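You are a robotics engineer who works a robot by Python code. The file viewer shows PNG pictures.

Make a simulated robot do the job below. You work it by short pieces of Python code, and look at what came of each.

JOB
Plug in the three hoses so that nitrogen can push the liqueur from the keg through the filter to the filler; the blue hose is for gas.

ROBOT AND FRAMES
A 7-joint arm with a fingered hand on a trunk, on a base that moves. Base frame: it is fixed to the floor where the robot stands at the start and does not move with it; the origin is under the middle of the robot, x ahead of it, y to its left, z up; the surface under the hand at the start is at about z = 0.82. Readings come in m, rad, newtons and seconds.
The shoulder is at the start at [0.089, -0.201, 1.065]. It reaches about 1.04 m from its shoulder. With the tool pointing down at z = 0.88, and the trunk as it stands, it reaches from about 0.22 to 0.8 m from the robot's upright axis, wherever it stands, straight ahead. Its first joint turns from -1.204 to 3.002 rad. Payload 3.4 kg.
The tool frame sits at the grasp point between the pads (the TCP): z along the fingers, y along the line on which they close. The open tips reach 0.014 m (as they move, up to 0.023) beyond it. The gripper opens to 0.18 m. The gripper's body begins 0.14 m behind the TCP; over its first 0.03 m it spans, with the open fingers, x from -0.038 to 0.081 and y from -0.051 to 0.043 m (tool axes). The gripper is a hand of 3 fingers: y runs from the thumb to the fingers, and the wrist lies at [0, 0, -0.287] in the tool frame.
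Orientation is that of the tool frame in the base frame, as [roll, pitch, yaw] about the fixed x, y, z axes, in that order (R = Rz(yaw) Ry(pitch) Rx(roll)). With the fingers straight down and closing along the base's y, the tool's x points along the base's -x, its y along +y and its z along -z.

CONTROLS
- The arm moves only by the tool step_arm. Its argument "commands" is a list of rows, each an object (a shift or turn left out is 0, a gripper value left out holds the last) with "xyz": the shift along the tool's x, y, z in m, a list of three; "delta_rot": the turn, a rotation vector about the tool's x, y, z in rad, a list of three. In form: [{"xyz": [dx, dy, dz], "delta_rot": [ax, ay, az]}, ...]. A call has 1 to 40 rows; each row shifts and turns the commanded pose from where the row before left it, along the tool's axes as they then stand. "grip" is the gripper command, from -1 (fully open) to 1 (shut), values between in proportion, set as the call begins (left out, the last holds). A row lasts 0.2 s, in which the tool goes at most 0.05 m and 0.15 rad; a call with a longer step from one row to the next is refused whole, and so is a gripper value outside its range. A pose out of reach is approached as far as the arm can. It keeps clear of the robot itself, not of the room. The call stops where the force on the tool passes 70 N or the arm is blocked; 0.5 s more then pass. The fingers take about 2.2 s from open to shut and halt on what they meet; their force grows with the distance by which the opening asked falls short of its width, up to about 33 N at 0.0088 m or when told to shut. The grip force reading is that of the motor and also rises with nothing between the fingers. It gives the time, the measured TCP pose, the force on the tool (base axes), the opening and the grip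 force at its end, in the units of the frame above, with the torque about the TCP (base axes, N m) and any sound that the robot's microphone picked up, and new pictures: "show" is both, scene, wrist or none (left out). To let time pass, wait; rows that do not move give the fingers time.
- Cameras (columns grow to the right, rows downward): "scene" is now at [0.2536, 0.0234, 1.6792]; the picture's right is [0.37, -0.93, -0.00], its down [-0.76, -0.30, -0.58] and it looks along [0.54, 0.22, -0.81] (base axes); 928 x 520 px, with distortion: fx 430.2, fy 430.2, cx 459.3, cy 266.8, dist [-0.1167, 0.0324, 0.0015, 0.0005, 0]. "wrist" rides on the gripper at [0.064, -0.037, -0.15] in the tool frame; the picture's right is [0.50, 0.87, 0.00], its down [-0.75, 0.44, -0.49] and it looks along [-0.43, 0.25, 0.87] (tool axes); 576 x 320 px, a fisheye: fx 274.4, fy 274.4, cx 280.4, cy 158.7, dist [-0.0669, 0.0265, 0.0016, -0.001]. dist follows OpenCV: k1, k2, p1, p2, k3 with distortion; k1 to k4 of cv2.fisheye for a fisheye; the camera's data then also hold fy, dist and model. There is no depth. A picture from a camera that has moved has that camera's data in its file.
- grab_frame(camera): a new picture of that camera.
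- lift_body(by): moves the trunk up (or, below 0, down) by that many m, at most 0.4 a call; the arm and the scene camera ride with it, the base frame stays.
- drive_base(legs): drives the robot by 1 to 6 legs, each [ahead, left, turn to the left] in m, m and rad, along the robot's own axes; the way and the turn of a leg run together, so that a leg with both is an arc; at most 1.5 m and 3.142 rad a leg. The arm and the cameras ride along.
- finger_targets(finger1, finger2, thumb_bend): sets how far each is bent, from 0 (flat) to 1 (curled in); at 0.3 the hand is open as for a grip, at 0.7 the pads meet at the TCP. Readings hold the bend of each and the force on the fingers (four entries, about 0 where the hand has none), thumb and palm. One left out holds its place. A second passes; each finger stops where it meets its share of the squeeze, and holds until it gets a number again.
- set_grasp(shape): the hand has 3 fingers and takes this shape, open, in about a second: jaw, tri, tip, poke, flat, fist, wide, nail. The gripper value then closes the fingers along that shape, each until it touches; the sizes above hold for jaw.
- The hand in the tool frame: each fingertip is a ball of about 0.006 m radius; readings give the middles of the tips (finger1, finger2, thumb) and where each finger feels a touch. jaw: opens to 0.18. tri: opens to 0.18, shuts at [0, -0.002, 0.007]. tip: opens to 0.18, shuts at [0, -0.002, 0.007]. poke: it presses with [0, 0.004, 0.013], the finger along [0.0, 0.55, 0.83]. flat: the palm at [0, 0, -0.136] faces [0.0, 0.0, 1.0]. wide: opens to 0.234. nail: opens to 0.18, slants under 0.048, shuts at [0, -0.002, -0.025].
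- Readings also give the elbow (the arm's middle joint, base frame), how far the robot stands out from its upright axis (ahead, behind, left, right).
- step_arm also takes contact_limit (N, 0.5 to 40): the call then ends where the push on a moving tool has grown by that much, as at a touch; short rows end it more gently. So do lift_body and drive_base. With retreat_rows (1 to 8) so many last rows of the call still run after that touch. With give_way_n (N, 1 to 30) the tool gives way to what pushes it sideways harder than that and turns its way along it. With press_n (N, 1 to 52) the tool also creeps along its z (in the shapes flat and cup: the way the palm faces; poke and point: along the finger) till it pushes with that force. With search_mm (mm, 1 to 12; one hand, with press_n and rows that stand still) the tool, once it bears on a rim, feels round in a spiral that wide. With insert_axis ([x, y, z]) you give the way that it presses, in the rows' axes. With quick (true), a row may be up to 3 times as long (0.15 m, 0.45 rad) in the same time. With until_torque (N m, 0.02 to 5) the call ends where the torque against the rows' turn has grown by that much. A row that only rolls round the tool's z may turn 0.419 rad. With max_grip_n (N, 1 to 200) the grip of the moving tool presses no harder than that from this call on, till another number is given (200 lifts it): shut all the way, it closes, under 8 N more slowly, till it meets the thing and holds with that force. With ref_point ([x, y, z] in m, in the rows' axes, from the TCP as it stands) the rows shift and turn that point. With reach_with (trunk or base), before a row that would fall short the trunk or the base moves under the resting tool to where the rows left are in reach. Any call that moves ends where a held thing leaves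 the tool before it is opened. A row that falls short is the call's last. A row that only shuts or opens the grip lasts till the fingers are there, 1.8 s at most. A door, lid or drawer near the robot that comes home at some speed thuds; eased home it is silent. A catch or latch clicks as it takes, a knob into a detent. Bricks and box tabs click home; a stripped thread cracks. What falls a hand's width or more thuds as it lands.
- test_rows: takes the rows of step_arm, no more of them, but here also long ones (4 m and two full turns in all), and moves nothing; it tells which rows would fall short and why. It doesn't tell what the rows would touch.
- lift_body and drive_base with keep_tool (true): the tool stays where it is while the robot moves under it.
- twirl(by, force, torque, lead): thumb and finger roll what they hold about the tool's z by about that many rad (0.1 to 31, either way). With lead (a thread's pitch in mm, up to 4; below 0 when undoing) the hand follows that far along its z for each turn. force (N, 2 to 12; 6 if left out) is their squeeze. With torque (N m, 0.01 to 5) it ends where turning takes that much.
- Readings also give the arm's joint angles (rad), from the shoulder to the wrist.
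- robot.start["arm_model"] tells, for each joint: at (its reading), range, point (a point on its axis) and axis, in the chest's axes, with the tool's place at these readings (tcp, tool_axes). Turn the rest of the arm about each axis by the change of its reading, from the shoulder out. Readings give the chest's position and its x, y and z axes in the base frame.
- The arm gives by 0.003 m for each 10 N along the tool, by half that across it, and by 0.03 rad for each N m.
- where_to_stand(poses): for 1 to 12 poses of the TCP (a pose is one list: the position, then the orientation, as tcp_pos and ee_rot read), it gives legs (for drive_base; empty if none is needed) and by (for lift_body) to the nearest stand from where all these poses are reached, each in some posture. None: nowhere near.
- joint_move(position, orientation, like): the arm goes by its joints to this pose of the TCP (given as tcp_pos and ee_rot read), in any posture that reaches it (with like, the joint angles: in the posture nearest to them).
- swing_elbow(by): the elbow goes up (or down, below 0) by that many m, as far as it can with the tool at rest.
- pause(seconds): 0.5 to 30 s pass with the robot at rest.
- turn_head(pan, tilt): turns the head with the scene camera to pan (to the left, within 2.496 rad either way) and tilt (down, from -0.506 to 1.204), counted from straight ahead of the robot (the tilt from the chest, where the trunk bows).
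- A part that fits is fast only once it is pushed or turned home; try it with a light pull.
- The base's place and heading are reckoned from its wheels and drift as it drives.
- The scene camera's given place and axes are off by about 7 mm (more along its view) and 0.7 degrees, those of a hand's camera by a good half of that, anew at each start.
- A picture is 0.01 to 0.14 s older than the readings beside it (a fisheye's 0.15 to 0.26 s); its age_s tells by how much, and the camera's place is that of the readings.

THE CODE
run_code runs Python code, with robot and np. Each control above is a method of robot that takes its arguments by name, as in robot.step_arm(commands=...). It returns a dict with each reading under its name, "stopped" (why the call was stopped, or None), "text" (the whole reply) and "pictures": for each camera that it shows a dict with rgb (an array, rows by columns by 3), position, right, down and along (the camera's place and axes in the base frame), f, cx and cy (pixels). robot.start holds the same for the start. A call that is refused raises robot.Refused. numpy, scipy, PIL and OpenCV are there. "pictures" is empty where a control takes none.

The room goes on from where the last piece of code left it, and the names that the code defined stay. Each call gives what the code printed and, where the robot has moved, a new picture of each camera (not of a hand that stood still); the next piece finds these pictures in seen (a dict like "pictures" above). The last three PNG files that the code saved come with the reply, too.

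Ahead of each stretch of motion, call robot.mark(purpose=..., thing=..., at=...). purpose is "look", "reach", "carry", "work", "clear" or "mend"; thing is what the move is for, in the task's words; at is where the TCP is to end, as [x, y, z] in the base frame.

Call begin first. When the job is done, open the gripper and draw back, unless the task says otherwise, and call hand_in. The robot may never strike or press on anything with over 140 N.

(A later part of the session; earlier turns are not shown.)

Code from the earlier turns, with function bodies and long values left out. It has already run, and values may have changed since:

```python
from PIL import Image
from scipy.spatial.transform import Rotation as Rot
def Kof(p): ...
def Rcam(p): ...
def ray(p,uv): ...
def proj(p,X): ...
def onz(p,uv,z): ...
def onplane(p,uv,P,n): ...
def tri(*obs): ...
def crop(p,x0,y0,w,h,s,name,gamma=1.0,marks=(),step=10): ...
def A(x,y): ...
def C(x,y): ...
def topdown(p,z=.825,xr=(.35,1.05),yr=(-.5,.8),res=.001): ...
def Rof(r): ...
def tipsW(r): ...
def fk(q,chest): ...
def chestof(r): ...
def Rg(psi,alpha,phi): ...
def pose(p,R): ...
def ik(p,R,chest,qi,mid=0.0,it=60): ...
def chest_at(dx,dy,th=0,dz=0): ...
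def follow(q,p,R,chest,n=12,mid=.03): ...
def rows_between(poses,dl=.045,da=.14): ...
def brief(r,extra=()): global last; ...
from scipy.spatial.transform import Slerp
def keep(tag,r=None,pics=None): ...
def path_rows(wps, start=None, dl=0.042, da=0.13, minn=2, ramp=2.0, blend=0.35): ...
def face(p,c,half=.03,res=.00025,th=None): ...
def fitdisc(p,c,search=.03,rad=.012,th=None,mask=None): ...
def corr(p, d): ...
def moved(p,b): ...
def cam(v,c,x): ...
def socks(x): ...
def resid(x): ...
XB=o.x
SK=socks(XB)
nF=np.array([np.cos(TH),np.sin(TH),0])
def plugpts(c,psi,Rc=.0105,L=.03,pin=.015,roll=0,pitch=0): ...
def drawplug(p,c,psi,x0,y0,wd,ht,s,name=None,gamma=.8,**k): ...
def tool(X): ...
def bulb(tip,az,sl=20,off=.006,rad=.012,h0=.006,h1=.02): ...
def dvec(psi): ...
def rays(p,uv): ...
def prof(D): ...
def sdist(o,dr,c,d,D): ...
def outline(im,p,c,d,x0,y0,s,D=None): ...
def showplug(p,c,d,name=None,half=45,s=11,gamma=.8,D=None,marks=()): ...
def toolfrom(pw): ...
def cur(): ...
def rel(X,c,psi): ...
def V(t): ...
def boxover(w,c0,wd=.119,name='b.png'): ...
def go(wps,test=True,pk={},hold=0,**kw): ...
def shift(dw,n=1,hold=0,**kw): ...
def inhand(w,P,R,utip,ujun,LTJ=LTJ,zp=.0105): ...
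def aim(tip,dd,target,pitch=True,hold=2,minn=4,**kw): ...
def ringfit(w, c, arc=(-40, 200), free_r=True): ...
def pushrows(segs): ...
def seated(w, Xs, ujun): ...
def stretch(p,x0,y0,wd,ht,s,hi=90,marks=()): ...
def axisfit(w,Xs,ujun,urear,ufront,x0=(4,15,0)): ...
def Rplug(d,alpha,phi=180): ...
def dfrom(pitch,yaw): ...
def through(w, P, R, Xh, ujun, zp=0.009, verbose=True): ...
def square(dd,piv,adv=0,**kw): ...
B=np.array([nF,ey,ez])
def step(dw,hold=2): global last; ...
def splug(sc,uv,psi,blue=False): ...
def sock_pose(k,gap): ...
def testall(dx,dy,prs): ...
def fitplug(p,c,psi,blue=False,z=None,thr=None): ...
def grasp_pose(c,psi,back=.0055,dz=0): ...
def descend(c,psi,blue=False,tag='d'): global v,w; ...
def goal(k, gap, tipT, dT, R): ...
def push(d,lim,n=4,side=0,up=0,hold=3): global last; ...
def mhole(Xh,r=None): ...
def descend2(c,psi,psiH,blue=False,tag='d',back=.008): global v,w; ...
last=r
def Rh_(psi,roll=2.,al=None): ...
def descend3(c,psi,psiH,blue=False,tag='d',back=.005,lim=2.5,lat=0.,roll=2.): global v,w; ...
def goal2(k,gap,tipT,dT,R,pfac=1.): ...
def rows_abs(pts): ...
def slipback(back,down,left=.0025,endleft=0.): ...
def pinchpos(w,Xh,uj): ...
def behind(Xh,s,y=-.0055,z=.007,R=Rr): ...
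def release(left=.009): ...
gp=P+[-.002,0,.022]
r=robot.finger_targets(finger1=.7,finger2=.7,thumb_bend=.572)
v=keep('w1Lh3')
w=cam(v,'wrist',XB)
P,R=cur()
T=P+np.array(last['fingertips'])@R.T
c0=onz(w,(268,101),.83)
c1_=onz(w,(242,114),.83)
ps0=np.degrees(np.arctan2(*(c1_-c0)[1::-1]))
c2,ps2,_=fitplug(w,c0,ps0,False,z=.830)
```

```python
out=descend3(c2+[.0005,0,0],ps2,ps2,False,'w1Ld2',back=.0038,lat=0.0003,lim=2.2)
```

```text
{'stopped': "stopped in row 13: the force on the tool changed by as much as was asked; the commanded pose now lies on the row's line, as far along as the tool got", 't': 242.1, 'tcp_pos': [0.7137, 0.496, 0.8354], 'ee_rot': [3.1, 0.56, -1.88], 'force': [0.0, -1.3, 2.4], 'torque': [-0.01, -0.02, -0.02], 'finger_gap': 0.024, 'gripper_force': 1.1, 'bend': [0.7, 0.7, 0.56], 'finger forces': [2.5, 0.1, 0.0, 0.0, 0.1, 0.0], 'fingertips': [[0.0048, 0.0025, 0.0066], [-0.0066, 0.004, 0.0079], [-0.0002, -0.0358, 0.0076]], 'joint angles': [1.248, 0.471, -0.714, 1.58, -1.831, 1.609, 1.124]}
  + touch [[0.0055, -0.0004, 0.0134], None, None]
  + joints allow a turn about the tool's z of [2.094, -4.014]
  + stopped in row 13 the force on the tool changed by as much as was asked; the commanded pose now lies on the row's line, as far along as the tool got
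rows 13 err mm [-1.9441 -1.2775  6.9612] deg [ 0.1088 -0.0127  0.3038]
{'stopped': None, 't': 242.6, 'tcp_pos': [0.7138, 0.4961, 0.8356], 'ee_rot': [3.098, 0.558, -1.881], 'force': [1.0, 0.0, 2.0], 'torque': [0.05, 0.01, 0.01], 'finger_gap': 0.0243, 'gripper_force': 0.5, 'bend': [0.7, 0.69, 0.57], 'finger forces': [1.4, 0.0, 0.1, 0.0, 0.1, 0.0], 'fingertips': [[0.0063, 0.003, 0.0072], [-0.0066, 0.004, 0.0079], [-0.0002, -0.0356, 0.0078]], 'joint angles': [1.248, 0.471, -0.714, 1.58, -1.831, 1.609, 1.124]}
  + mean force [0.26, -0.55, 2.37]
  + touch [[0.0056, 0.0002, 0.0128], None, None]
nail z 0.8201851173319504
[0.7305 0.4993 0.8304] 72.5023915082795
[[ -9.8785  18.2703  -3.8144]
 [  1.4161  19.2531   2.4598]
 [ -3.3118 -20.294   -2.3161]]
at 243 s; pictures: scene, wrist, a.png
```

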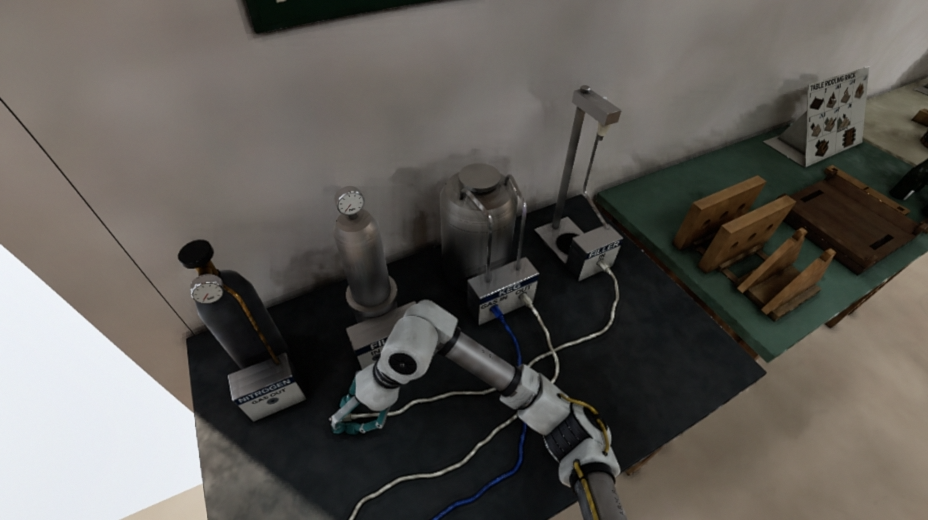

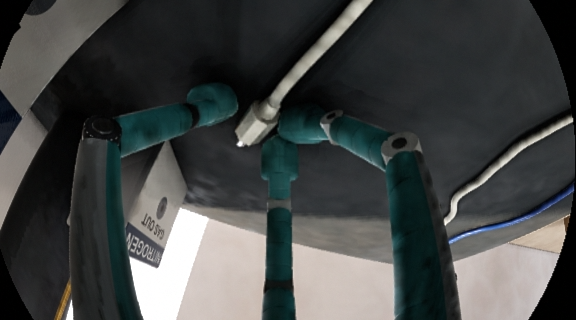

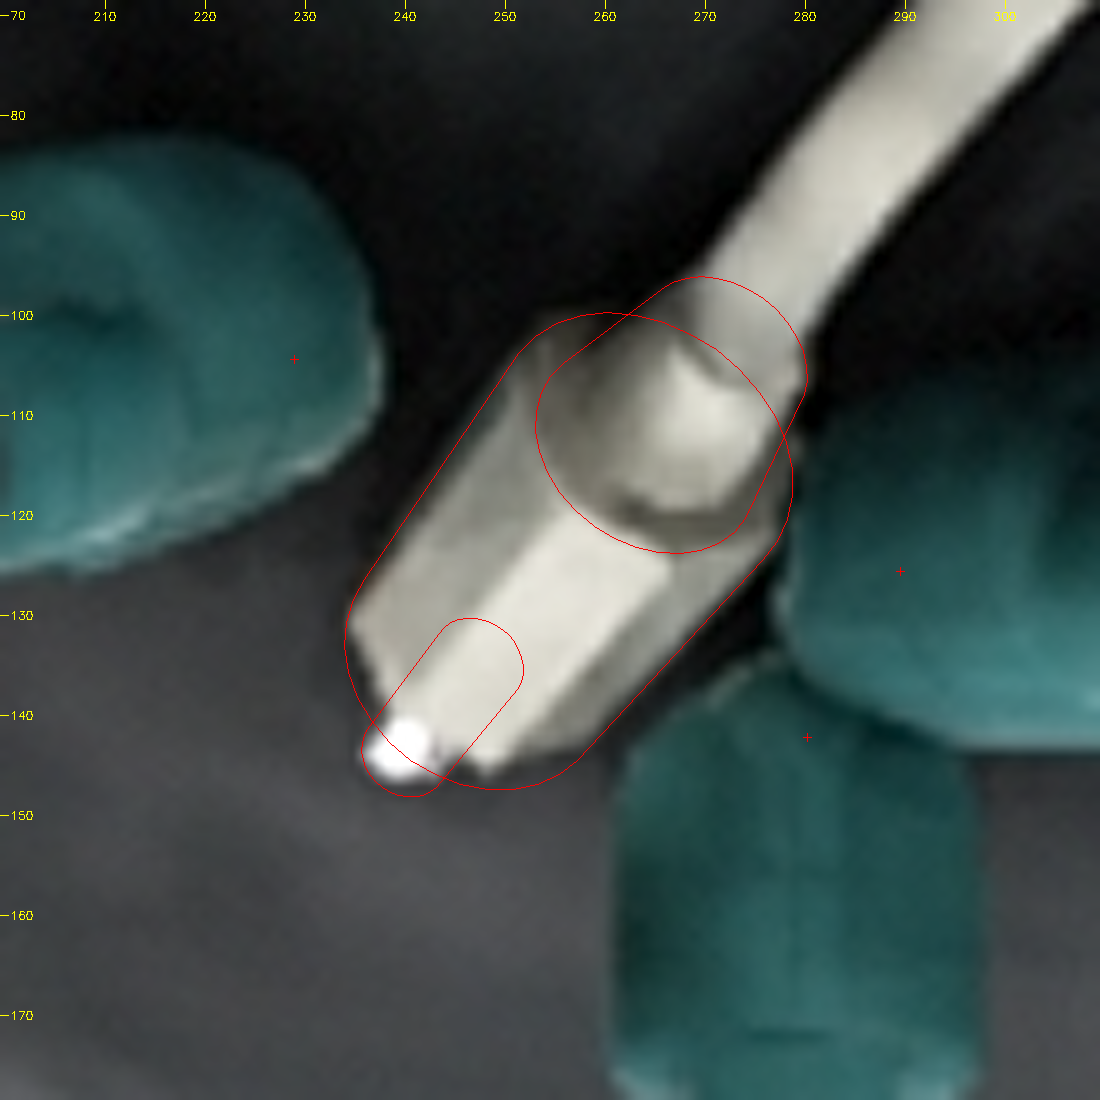

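```python
def tipsok(r,fmin=.7):
    t=np.array(r['fingertips']);ff=r['finger forces']
    return abs(t[0,0]-.006)<.0035 and abs(t[1,0]+.006)<.0035 and t[0,1]>.0005 and t[1,1]>.0005 and min(ff[0],ff[1],ff[4])>fmin
def pinch_lift(tag,what,goalp,b=.640,h=.018):
    global v,w
    r=robot.finger_targets(thumb_bend=b);brief(r)
    if not tipsok(r,.3):
        print('NOT OK');v=keep(tag);w=cam(v,'wrist',XB);Image.fromarray(crop(w,215,85,100,100,10,None,.6)).save('a.png');return False
    P,R=cur()
    robot.mark(purpose="carry",thing=what,at=[float(x) for x in goalp])
    r=go([(P+[0,0,h],R)],pk=dict(dl=.007,ramp=1.5),hold=3)
    v=keep(tag);w=cam(v,'wrist',XB);Image.fromarray(crop(w,215,85,100,100,10,None,.6)).save('a.png')
    return (not r['stopped']) and tipsok(r)
ok=pinch_lift('w1Ll',"white hose plug to FILTER OUT",SK['Fout']-nF*.055+[0,.008,.008]);print(ok)
```

```text
{'stopped': None, 't': 243.9, 'tcp_pos': [0.7134, 0.4958, 0.8371], 'ee_rot': [3.1, 0.558, -1.881], 'force': [0.2, 2.1, 2.7], 'torque': [0.02, -0.01, 0.02], 'finger_gap': 0.0108, 'gripper_force': 10.6, 'bend': [0.69, 0.7, 0.63], 'finger forces': [7.0, 5.8, 0.0, 0.1, 8.7, 0.0], 'fingertips': [[0.0068, 0.0036, 0.0073], [-0.0033, 0.0044, 0.0061], [-0.0001, -0.0197, 0.0062]], 'joint angles': [1.248, 0.469, -0.712, 1.58, -1.831, 1.609, 1.124]}
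  + mean force [0.07, -0.47, 2.46]
  + touch [[0.0073, 0.0014, 0.0099], [-0.0028, 0.0017, 0.0082], [-0.0004, -0.0155, 0.0055]]
{'stopped': None, 't': 245.4, 'tcp_pos': [0.7133, 0.4955, 0.8547], 'ee_rot': [3.098, 0.557, -1.882], 'force': [-0.3, -0.7, -0.8], 'torque': [0.0, 0.01, 0.03], 'finger_gap': 0.0112, 'gripper_force': 6.7, 'bend': [0.7, 0.69, 0.64], 'finger forces': [2.8, 3.6, 0.0, 0.0, 5.8, 0.0], 'fingertips': [[0.0026, 0.0037, 0.006], [-0.0071, 0.0036, 0.0068], [0.0002, -0.0221, 0.0077]], 'joint angles': [1.279, 0.466, -0.707, 1.576, -1.817, 1.634, 1.141]}
  + mean force [0.22, 0.03, -0.2]
  + touch [[0.0038, 0.0, 0.0054], [-0.0068, -0.0009, 0.008], [0.0, -0.0182, 0.0081]]
  + joints allow a turn about the tool's z of [1.92, -4.014]
rows 4 err mm [-0.3299 -0.9358  0.1589] deg [-0.1162  0.0318 -0.129 ]
True
at 245 s; pictures: scene, wrist, a.png
```

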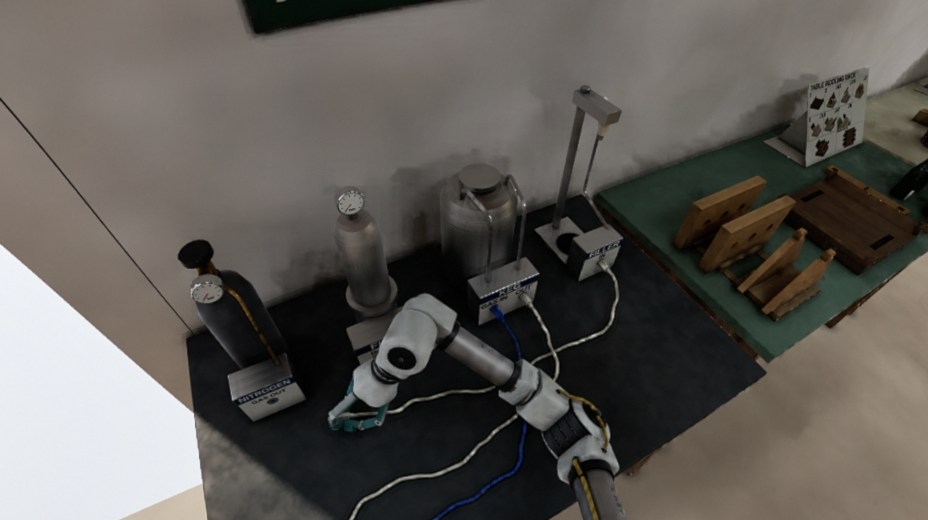

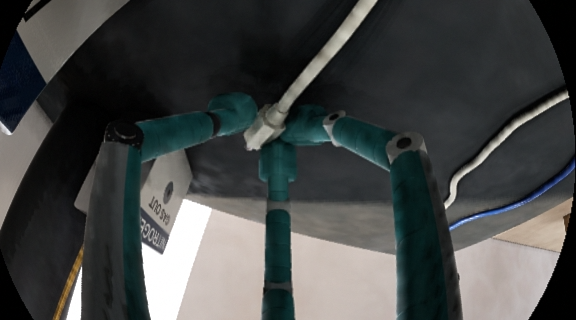

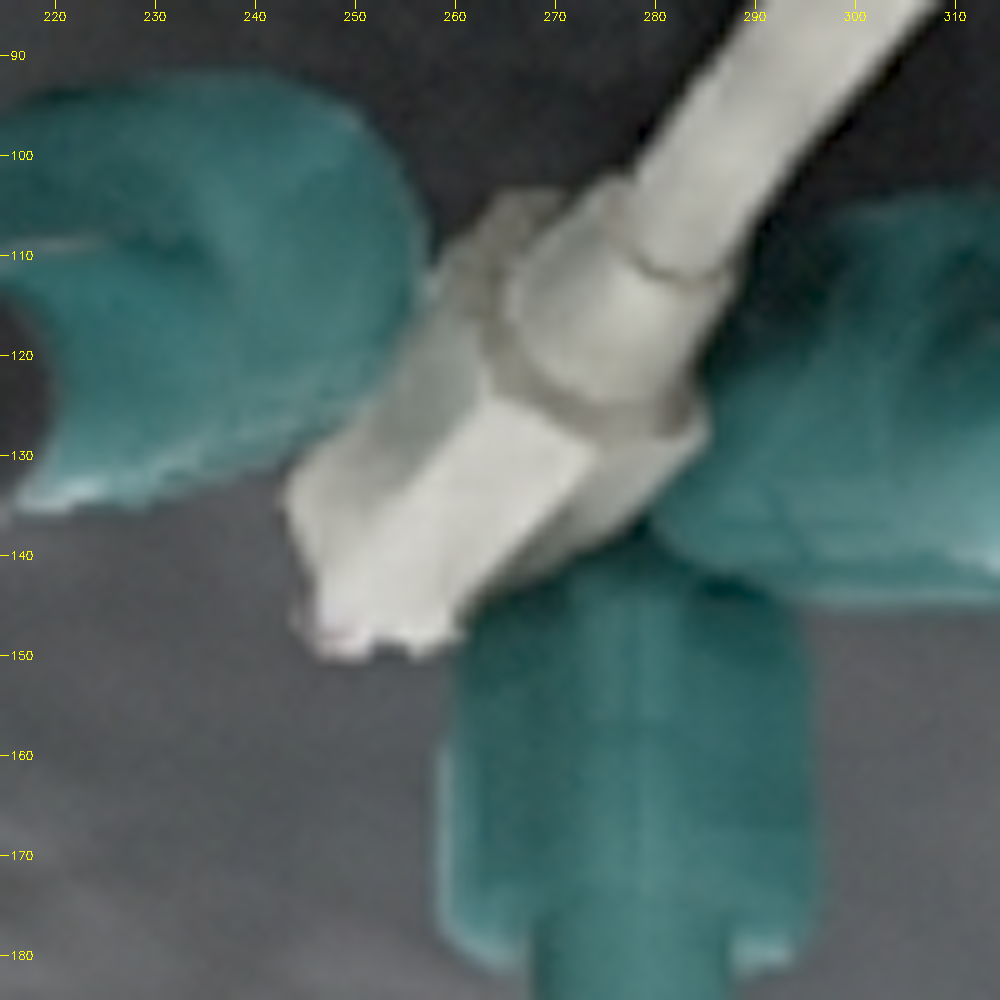

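```python
P,R=cur()
tip,dd=inhand(w,P,R,(248.5,146),(282.3,106.5),zp=.0075)
tipT=(tip-P)@R;dT=dd@R
pgoal,Rgoal=goal2('Fout',.019,tipT,dT,R,.5);print(pgoal,Rot.from_matrix(Rgoal).as_euler('xyz'))
robot.mark(purpose="carry",thing="white hose plug to FILTER OUT",at=[float(x) for x in pgoal])
sl=Slerp([0,1],Rot.from_matrix([R,Rgoal]))
r=go([(np.array([.70,.46,.880]),sl(.2).as_matrix()),(np.array([.685,.37,.887]),sl(.7).as_matrix()),(pgoal-nF*.04+[0,.005,.003],sl(.97).as_matrix()),(pgoal,Rgoal)],pk=dict(dl=.025,da=.085),hold=3)
v=keep('w1Ls');w=cam(v,'wrist',XB)
Image.fromarray(crop(w,200,85,110,100,10,None,.7)).save('a.png')
```

```text
tipT [-0.0276 -0.0098  0.0247] pinch [ 0.     -0.0093  0.0075] tip-pinch 0.0325 yaw 71.4 pitch -0.1
[0.7565 0.3185 0.8795] [ 3.0982  0.5579 -3.125 ]
{'stopped': None, 't': 250.0, 'tcp_pos': [0.7575, 0.3172, 0.8796], 'ee_rot': [3.1, 0.56, -3.133], 'force': [-0.3, 0.0, 0.2], 'torque': [0.01, -0.03, -0.01], 'finger_gap': 0.0113, 'gripper_force': 6.0, 'bend': [0.7, 0.69, 0.64], 'finger forces': [3.2, 3.2, 0.1, 0.0, 5.7, 0.0], 'fingertips': [[0.0026, 0.0037, 0.006], [-0.008, 0.003, 0.007], [0.0002, -0.0221, 0.0077]], 'joint angles': [1.309, 0.695, -0.677, 1.888, -2.236, 1.787, 2.313]}
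  + mean force [0.52, 0.36, -0.26]
  + touch [[0.0041, -0.0004, 0.0063], [-0.0072, -0.0009, 0.0076], [-0.0004, -0.0169, 0.008]]
  + joints allow a turn about the tool's z of [0.873, -5.585]
rows 19 err mm [ 0.9835 -1.2665  0.0621] deg [-0.0858 -0.1187 -0.5148]
at 250 s; pictures: scene, wrist, a.png
```

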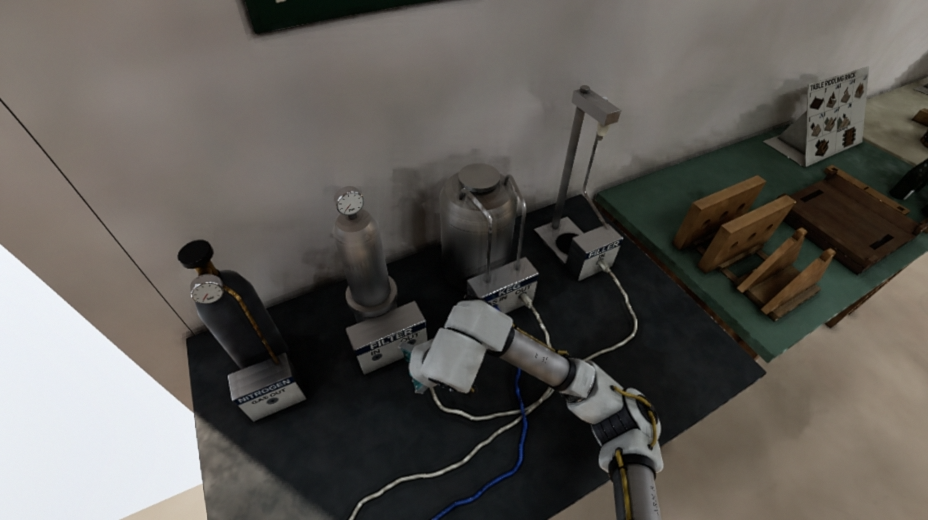

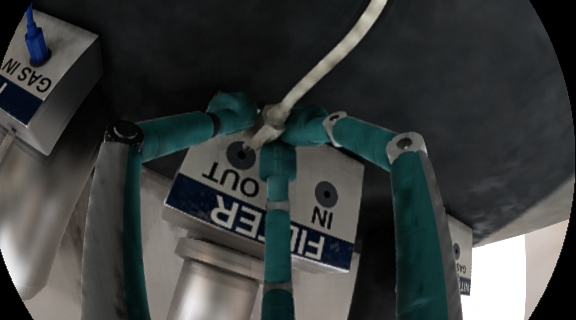

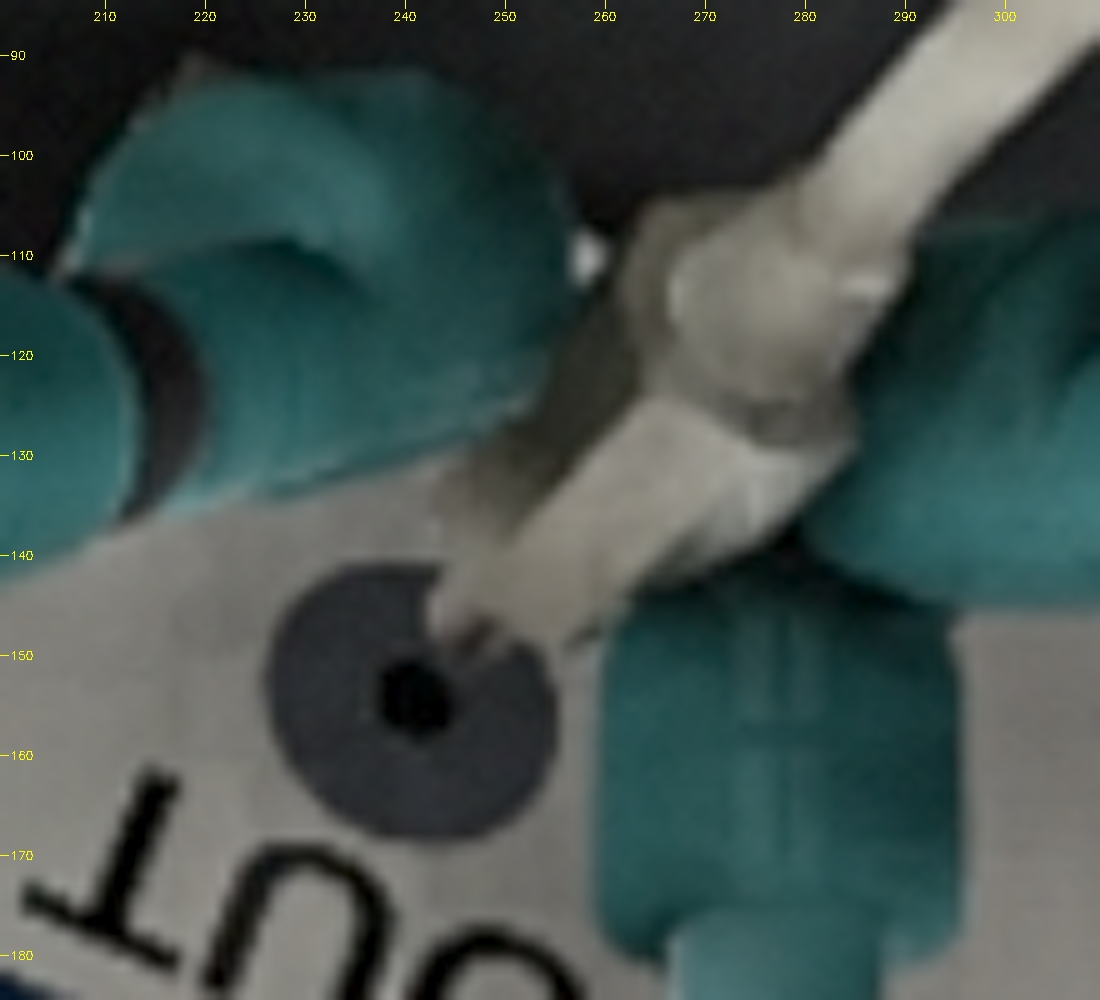

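```python
P,R=cur()
ut,uj=(246.6,146.2),(284.6,106.8)
tip,dd=inhand(w,P,R,ut,uj,zp=.0078)
Xh0=onplane(w,(241,154.4),SK['Fout'],nF);Xh=ringfit(w,Xh0,arc=(-60,170));print(Xh0,Xh,SK['Fout'])
Xi=onplane(w,(326,194),SK['Fin'],nF);Xi=ringfit(w,Xi,arc=(-180,180));print(Xi,np.linalg.norm(Xi-Xh));offF=Xh-Xi
print('tip-hole',B@(tip-Xh)*1e3)
Image.fromarray(outline(crop(w,220,85,100,100,10,None,.7,marks=[proj(w,Xh)]),w,tip-dd*.029,dd,220,85,10)).save('b.png')
robot.mark(purpose="work",thing="white hose plug into FILTER OUT",at=[float(x) for x in P+nF*.033])
r=aim(tip,dd,Xh-nF*.004,hold=3)
v=keep('w1Ls2');w=cam(v,'wrist',XB);P,R=cur()
Xi2=ringfit(w,Xi,arc=(-180,180));Xh2=ringfit(w,Xh,arc=(-50,130),free_r=False);print(B@(Xh2-Xh)*1e3,B@(Xi2-Xi)*1e3)
tip,dd=inhand(w,P,R,ut,uj,zp=.0078);print('tip-hole',B@(tip-Xh2)*1e3)
Image.fromarray(crop(w,220,85,100,100,10,None,.6,marks=[proj(w,Xh2),ut,uj])).save('a.png')
```

```text
tipT [-0.0281 -0.0109  0.0242] pinch [ 0.     -0.0089  0.0078] tip-pinch 0.0326 yaw -3.2 pitch 1.8
ring [ 0.0354  0.1877 12.0897] 38 inl 34 px [240.8837 154.5815]
[0.8124 0.3084 0.8699] [0.8124 0.3084 0.8701] [0.8123 0.3109 0.8728]
ring [-0.0867 -0.2261 12.0199] 60 inl 48 px [326.1244 193.8026]
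[0.8103 0.3885 0.87  ] 0.08018964203213437
tip-hole [-18.6816  -1.2648   2.1754]
{'stopped': None, 't': 251.7, 'tcp_pos': [0.7708, 0.3172, 0.8801], 'ee_rot': [3.091, 0.53, -3.077], 'force': [0.4, 1.3, 0.1], 'torque': [0.02, -0.02, -0.01], 'finger_gap': 0.0113, 'gripper_force': 6.1, 'bend': [0.7, 0.69, 0.64], 'finger forces': [3.2, 3.4, 0.0, 0.0, 5.7, 0.1], 'fingertips': [[0.0026, 0.0037, 0.006], [-0.008, 0.003, 0.007], [0.0002, -0.0221, 0.0077]], 'joint angles': [1.321, 0.684, -0.674, 1.806, -2.196, 1.761, 2.217]}
  + mean force [0.09, 0.24, -0.25]
  + touch [[0.0034, -0.0002, 0.0057], [-0.0068, -0.0005, 0.0068], [-0.0004, -0.018, 0.0084]]
  + joints allow a turn about the tool's z of [1.047, -5.411]
rows 4 err mm [-0.3442  1.4814  2.9555] deg [ 0.3713 -0.0183  0.1775]
ring [-0.1211  4.3535 11.8658] 56 inl 45 px [329.5317 191.5261]
ring [-0.6846  4.2757 11.9999] 26 inl 24 px [242.576  147.9566]
[0.     0.6846 4.2757] [-0.      0.1211  4.3535]
tipT [-0.0281 -0.0109  0.0242] pinch [ 0.     -0.0089  0.0078] tip-pinch 0.0326 yaw 0.2 pitch -0.1
tip-hole [-3.013   1.6351 -0.9239]
at 252 s; pictures: scene, wrist, b.png, a.png
```

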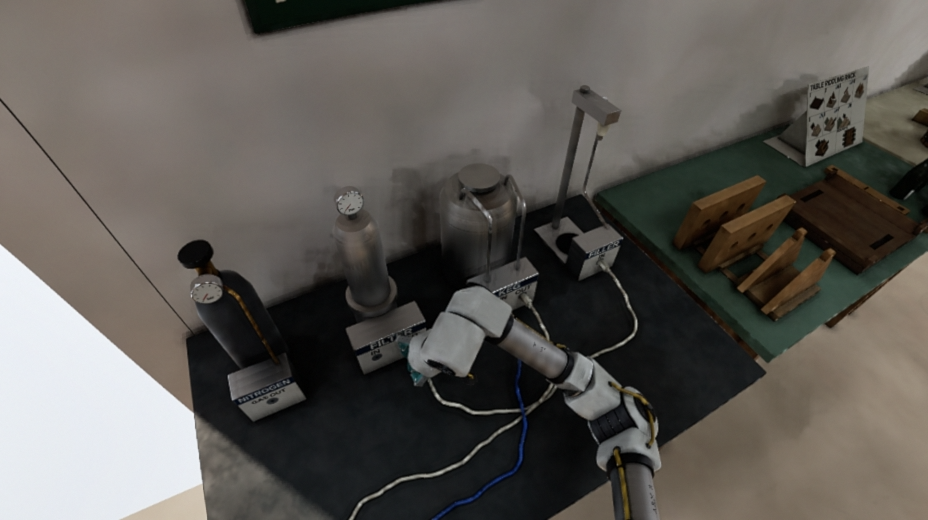

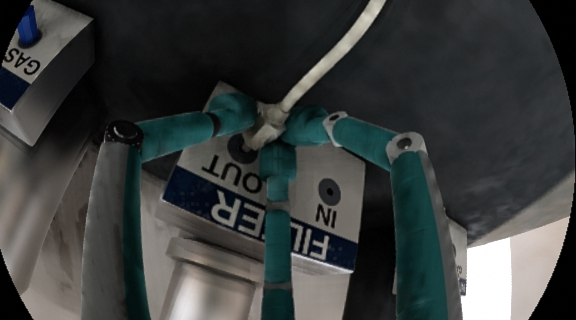

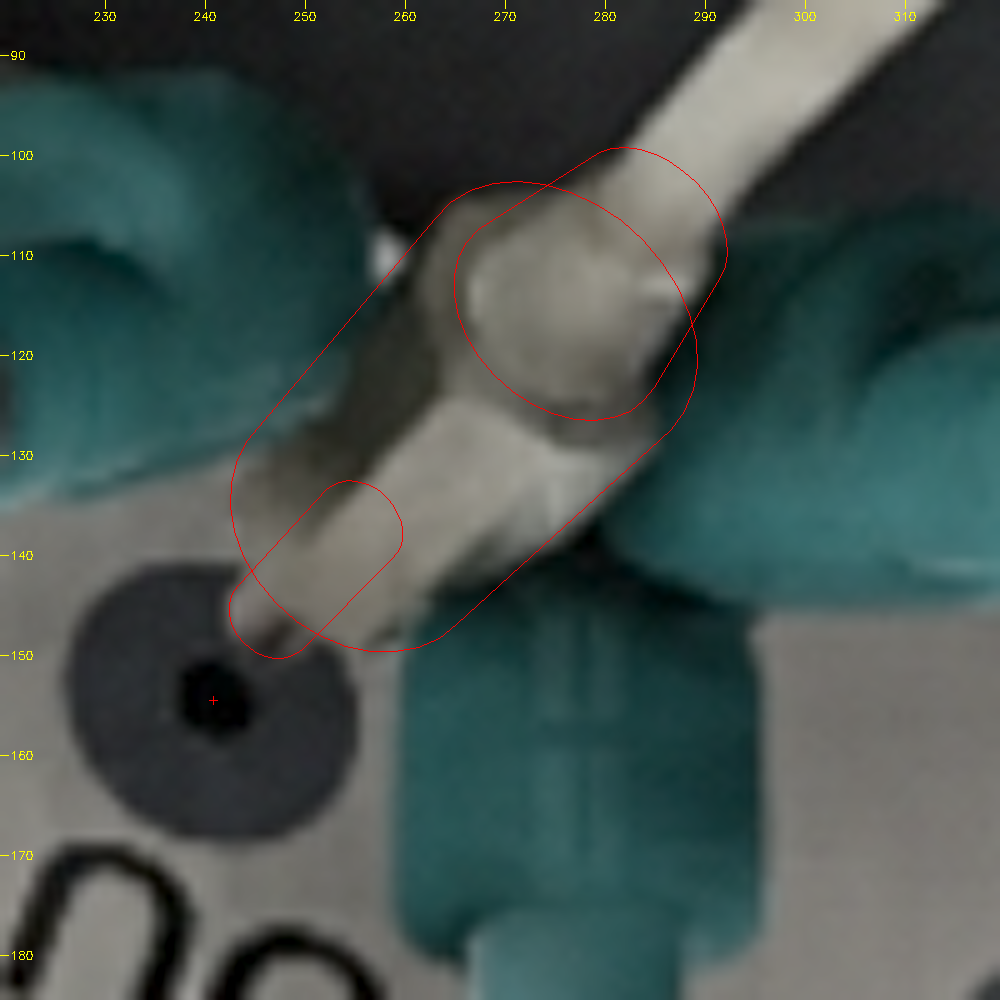

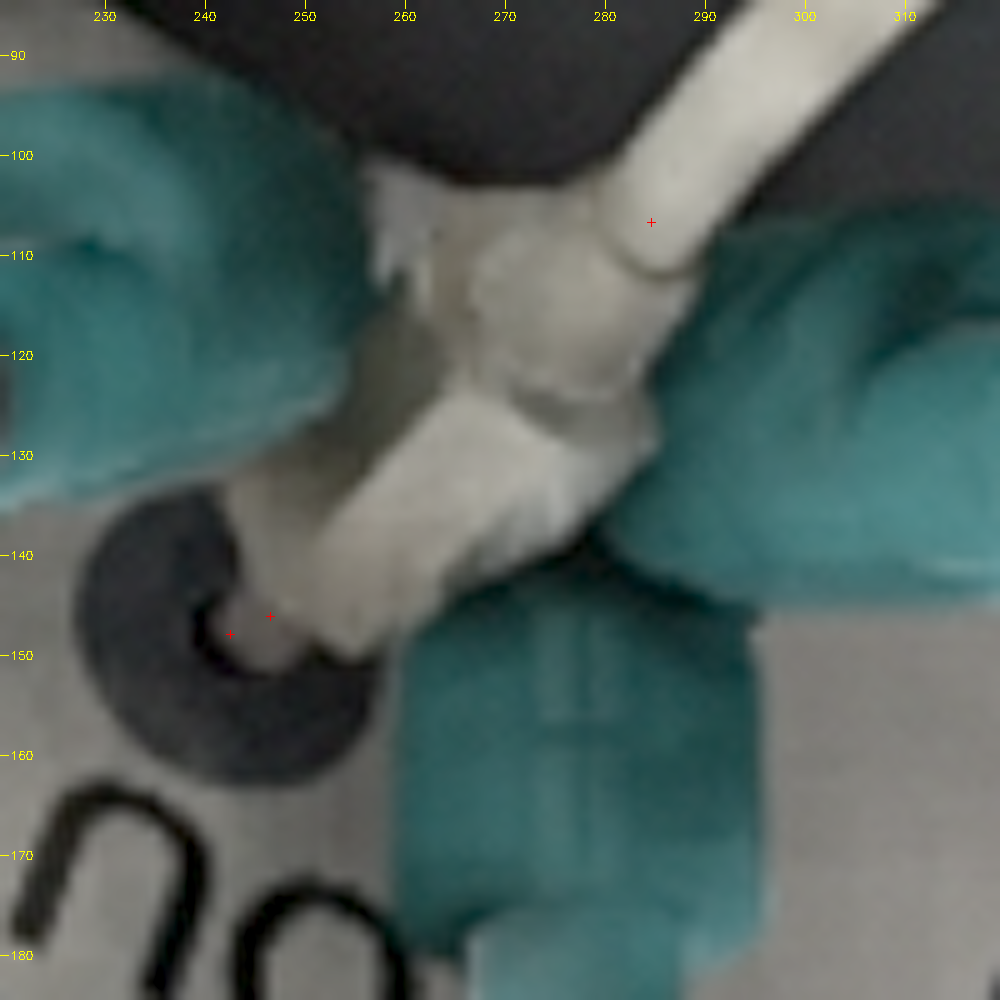

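```python
ut=(245.5,146.9)
def facefix(w,Xa,Xb,L=.080):
    # depth from the known spacing of the two sockets
    o=w['position'];k=L/np.linalg.norm(Xa-Xb);return o+(Xa-o)*k,o+(Xb-o)*k
tip,dd=inhand(w,P,R,ut,uj,zp=.0078);e=B@(tip-Xh2);e2=B@(tip-facefix(w,Xh2,Xi2)[0]);print(e*1e3,e2*1e3);e=(e+e2)/2
Pa=np.array(last['tcp_pos'])
pts=[(.001,-e[1],-e[2])]+[(.001+k*.002,-e[1],-e[2]) for k in range(1,8)]
r=robot.step_arm(commands=rows_abs(pts)+[{'xyz':[0,0,0]}]*3,contact_limit=4.5);brief(r)
print('pos',B@(np.array(r['tcp_pos'])-Pa)*1e3,'F',B@np.array(r.get('mean force',r['force'])))
v=keep('w1Ls3');w=cam(v,'wrist',XB);P,R=cur()
Xi3=ringfit(w,Xi2,arc=(-180,180));Xh3=Xi3+offF;print(B@(Xi3-Xi2)*1e3,'hole-TCP',B@(Xh3-P)*1e3);mhole(Xh3)
Image.fromarray(crop(w,220,85,100,100,10,None,.6,marks=[proj(w,Xh3)])).save('a.png')
```

```text
tipT [-0.0288 -0.0114  0.0238] pinch [ 0.     -0.009   0.0078] tip-pinch 0.033 yaw -0.4 pitch 1.1
[-2.5899  1.1519 -0.2534] [-3.3537  0.9792  0.229 ]
{'stopped': "stopped in row 7: the force on the tool changed by as much as was asked; the commanded pose now lies on the row's line, as far along as the tool got", 't': 253.7, 'tcp_pos': [0.778, 0.3159, 0.8795], 'ee_rot': [3.091, 0.53, -3.077], 'force': [-0.2, -0.3, -0.7], 'torque': [-0.01, 0.02, 0.03], 'finger_gap': 0.0104, 'gripper_force': 5.9, 'bend': [0.7, 0.7, 0.64], 'finger forces': [3.0, 3.0, 0.0, 0.0, 5.1, 0.0], 'fingertips': [[0.0048, 0.0039, 0.0058], [-0.0063, 0.0029, 0.007], [-0.0003, -0.0213, 0.0084]], 'joint angles': [1.326, 0.677, -0.675, 1.778, -2.203, 1.751, 2.199]}
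  + touch [[0.005, -0.0002, 0.0052], [-0.0057, -0.0002, 0.0066], [-0.0004, -0.0178, 0.0081]]
  + joints allow a turn about the tool's z of [1.047, -5.411]
  + stopped in row 7 the force on the tool changed by as much as was asked; the commanded pose now lies on the row's line, as far along as the tool got
pos [ 7.1639 -1.4862 -0.6   ] F [-0.2077 -0.2947 -0.7   ]
ring [ 0.3303 -2.3989 11.9801] 60 inl 52 px [336.9123 189.8863]
[ 0.     -0.3303 -2.3989] hole-TCP [33.0736 -8.5159 -6.0527]
M about hole [-0.013 -0.005  0.042]
at 254 s; pictures: scene, wrist, a.png
```

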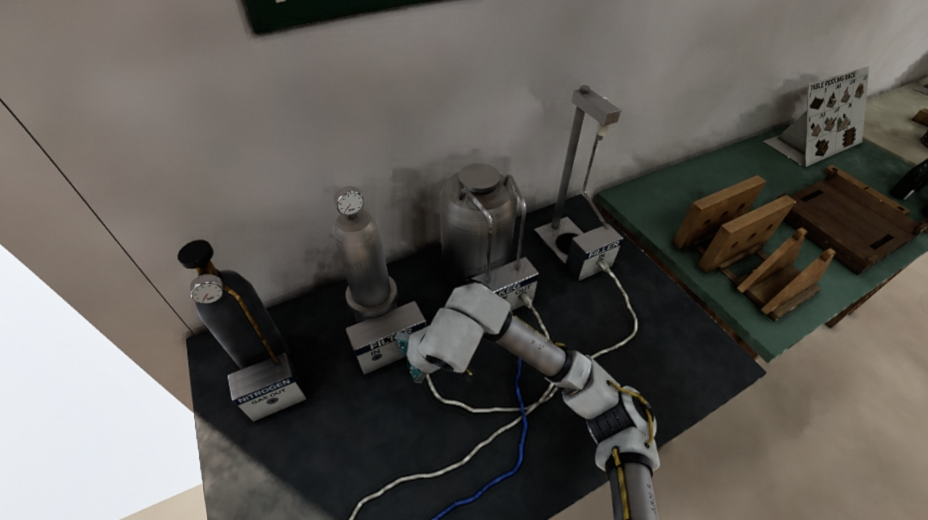

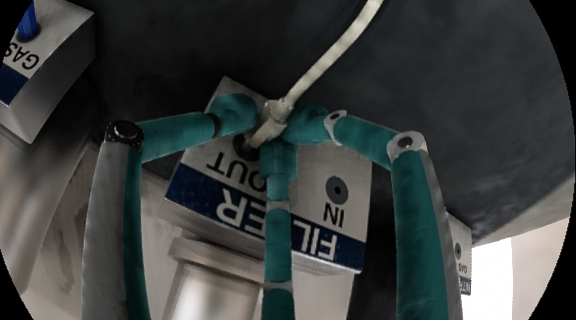

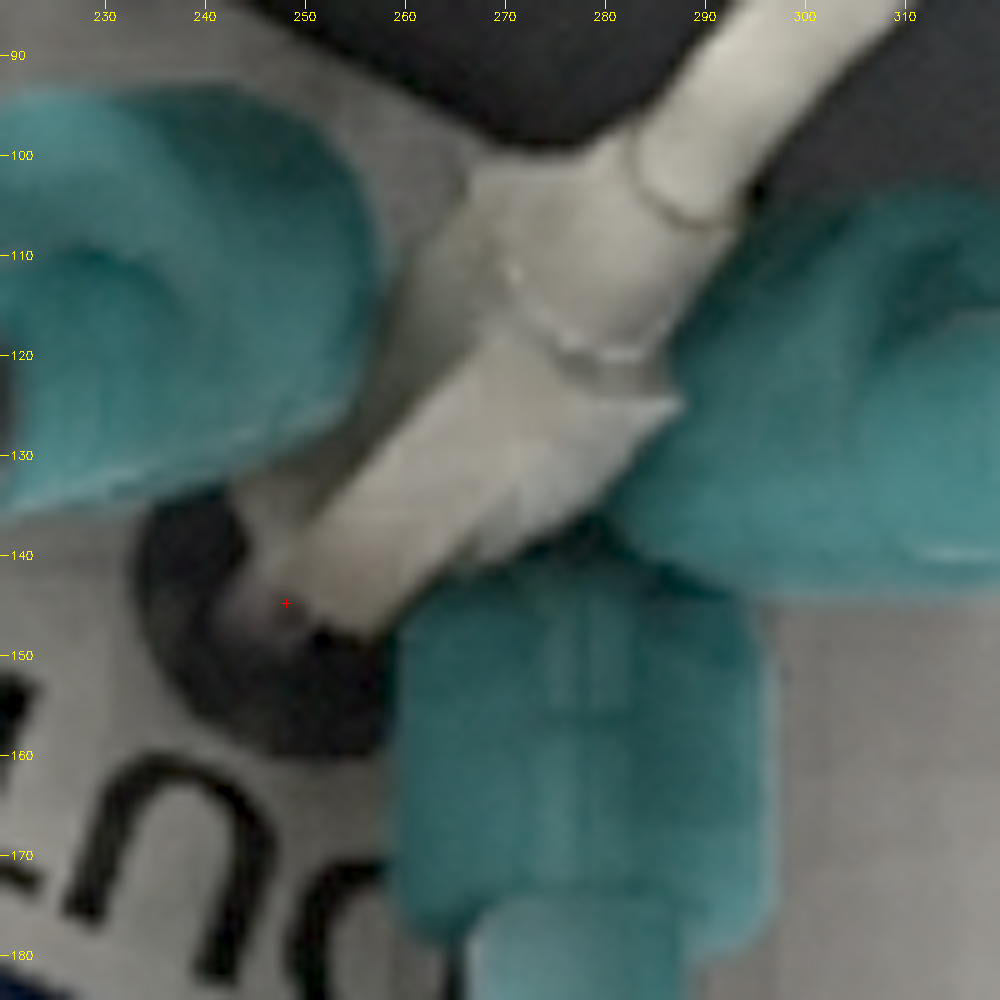

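```python
Xh3r=ringfit(w,Xh3,arc=(-40,110),free_r=False)
ut,uj=(245.3,145.8),(288.3,101.2)
for zp in (.007,.008,.009):
    tip,dd=inhand(w,P,R,ut,uj,zp=zp);print('tip-hole',B@(tip-Xh3)*1e3,B@(tip-Xh3r)*1e3)
print('on face',B@(onplane(w,ut,Xh3,nF)-Xh3)*1e3)
tip,dd=inhand(w,P,R,ut,uj,zp=.008)
Image.fromarray(stretch(w,228,122,45,45,22,hi=130,marks=[proj(w,Xh3),proj(w,Xh3r),ut])).save('a.png')
Image.fromarray(outline(crop(w,220,85,100,100,10,None,.7,marks=[proj(w,Xh3)]),w,tip-dd*.029,dd,220,85,10)).save('b.png')
```

```text
ring [-0.3238  0.1499 12.    ] 23 inl 15 px [248.4982 145.1848]
tipT [-0.026  -0.0125  0.0195] pinch [ 0.     -0.0099  0.007 ] tip-pinch 0.029 yaw -1.6 pitch 4.5
tip-hole [-0.0768 -1.6952  1.8471] [-0.0768 -2.019   1.6972]
tipT [-0.0265 -0.0123  0.0205] pinch [ 0.     -0.0097  0.008 ] tip-pinch 0.0294 yaw -1.8 pitch 4.9
tip-hole [ 0.853  -1.4784  1.2448] [ 0.853  -1.8022  1.0949]
tipT [-0.027  -0.0122  0.0214] pinch [-0.     -0.0094  0.009 ] tip-pinch 0.0299 yaw -1.9 pitch 5.3
tip-hole [ 1.7735 -1.2639  0.6485] [ 1.7735 -1.5877  0.4987]
on face [-0.     -1.6773  1.7974]
tipT [-0.0265 -0.0123  0.0205] pinch [ 0.     -0.0097  0.008 ] tip-pinch 0.0294 yaw -1.8 pitch 4.9
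at 254 s; pictures: a.png, b.png
```

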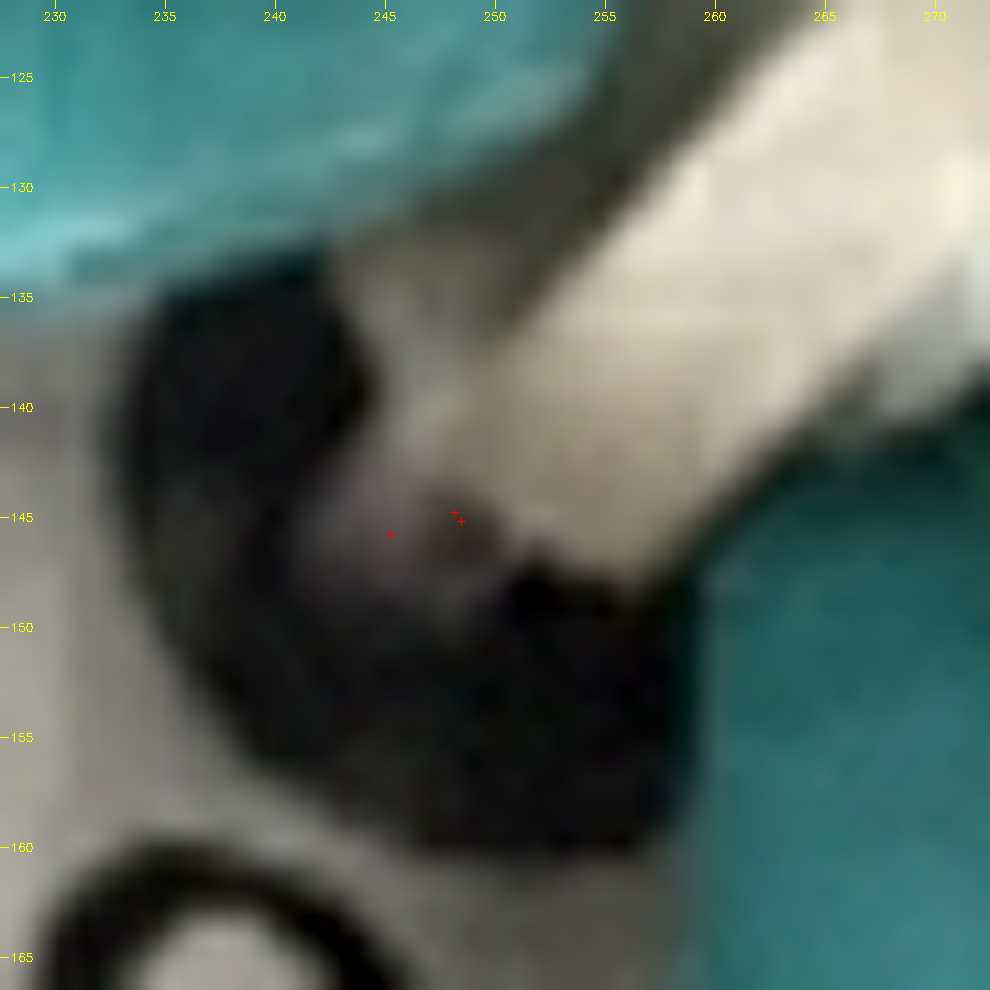

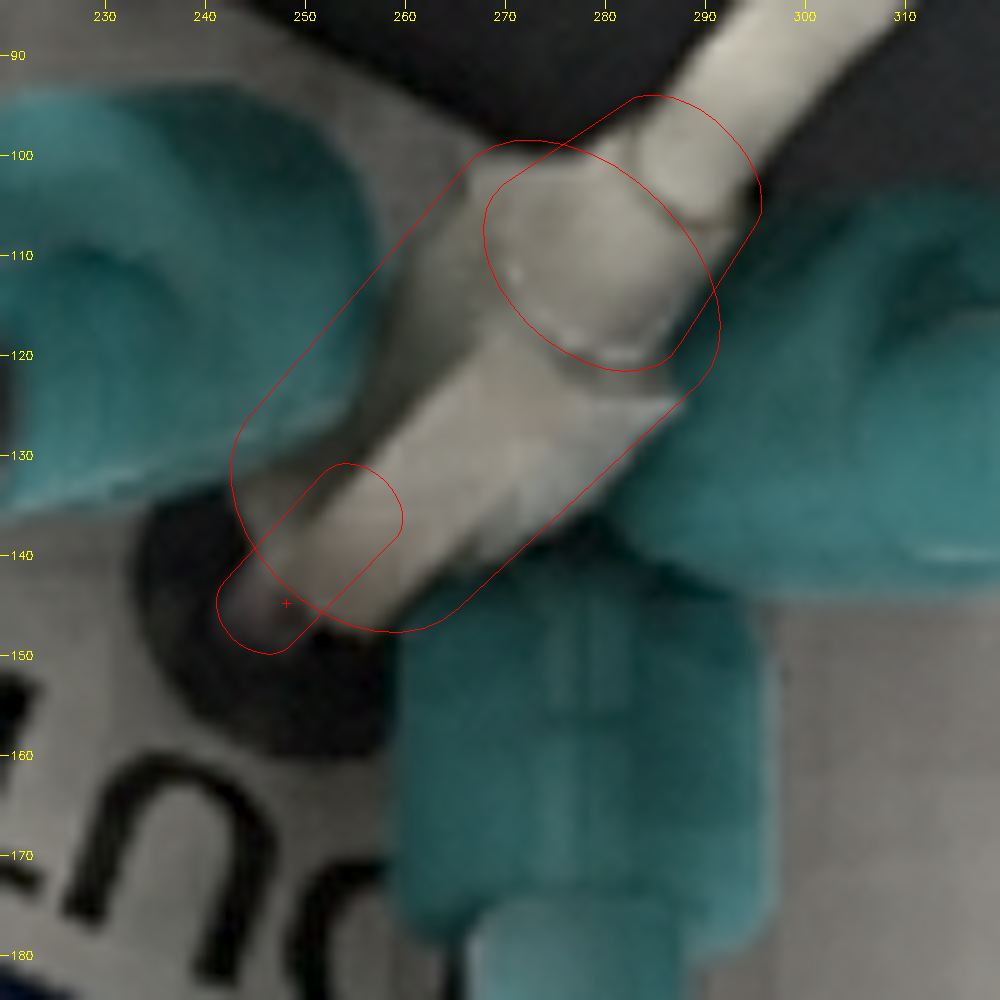

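```python
tip,dd=inhand(w,P,R,ut,uj,zp=.007)
Xa=(Xh3+Xh3r)/2
r=aim(tip,dd,Xa-nF*.0012,hold=3,minn=3)
v=keep('w1Ls4');w=cam(v,'wrist',XB);P,R=cur()
Xi4=ringfit(w,Xi3,arc=(-180,180));Xh4=Xi4+offF;Xh4r=ringfit(w,Xh4,arc=(-40,110),free_r=False);print(B@(Xi4-Xi3)*1e3)
tip,dd=inhand(w,P,R,ut,uj,zp=.007);print('tip-hole',B@(tip-Xh4)*1e3,B@(tip-Xh4r)*1e3,'on face',B@(onplane(w,ut,Xh4,nF)-Xh4r)*1e3)
Image.fromarray(stretch(w,228,122,45,45,22,hi=130,marks=[proj(w,Xh4),proj(w,Xh4r),ut])).save('a.png')
Image.fromarray(outline(crop(w,220,85,100,100,10,None,.7,marks=[proj(w,Xh4)]),w,tip-dd*.029,dd,220,85,10)).save('b.png')
```

```text
tipT [-0.026  -0.0125  0.0195] pinch [ 0.     -0.0099  0.007 ] tip-pinch 0.029 yaw -1.6 pitch 4.5
{'stopped': None, 't': 258.2, 'tcp_pos': [0.7766, 0.3181, 0.8802], 'ee_rot': [3.092, 0.447, -3.054], 'force': [-0.5, 0.4, -0.1], 'torque': [0.01, -0.01, 0.0], 'finger_gap': 0.0109, 'gripper_force': 6.7, 'bend': [0.7, 0.7, 0.64], 'finger forces': [3.1, 3.3, 0.0, 0.0, 5.6, 0.1], 'fingertips': [[0.0048, 0.0039, 0.0058], [-0.0063, 0.0029, 0.007], [-0.0003, -0.0213, 0.0084]], 'joint angles': [1.363, 0.648, -0.684, 1.7, -2.157, 1.799, 2.15]}
  + mean force [0.35, 0.19, -0.15]
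  + touch [[0.0053, 0.0004, 0.0056], [-0.0058, -0.0016, 0.0077], [0.0003, -0.0179, 0.008]]
  + joints allow a turn about the tool's z of [1.047, -5.236]
rows 3 err mm [-0.1236 -0.0261  0.5   ] deg [-0.3045  0.125  -0.3823]
ring [ 0.1555  0.2033 11.9154] 60 inl 52 px [331.9823 193.1418]
ring [-0.8375  0.1324 11.9999] 24 inl 16 px [244.6628 147.5004]
[ 0.     -0.1555  0.2033]
tipT [-0.0259 -0.0125  0.0194] pinch [ 0.     -0.0099  0.007 ] tip-pinch 0.0288 yaw -0.1 pitch -0.0
tip-hole [-0.9485  0.6208 -0.7005] [-0.9485 -0.2167 -0.8329] on face [-0.      0.0415 -1.5639]
at 258 s; pictures: scene, wrist, a.png, b.png
```

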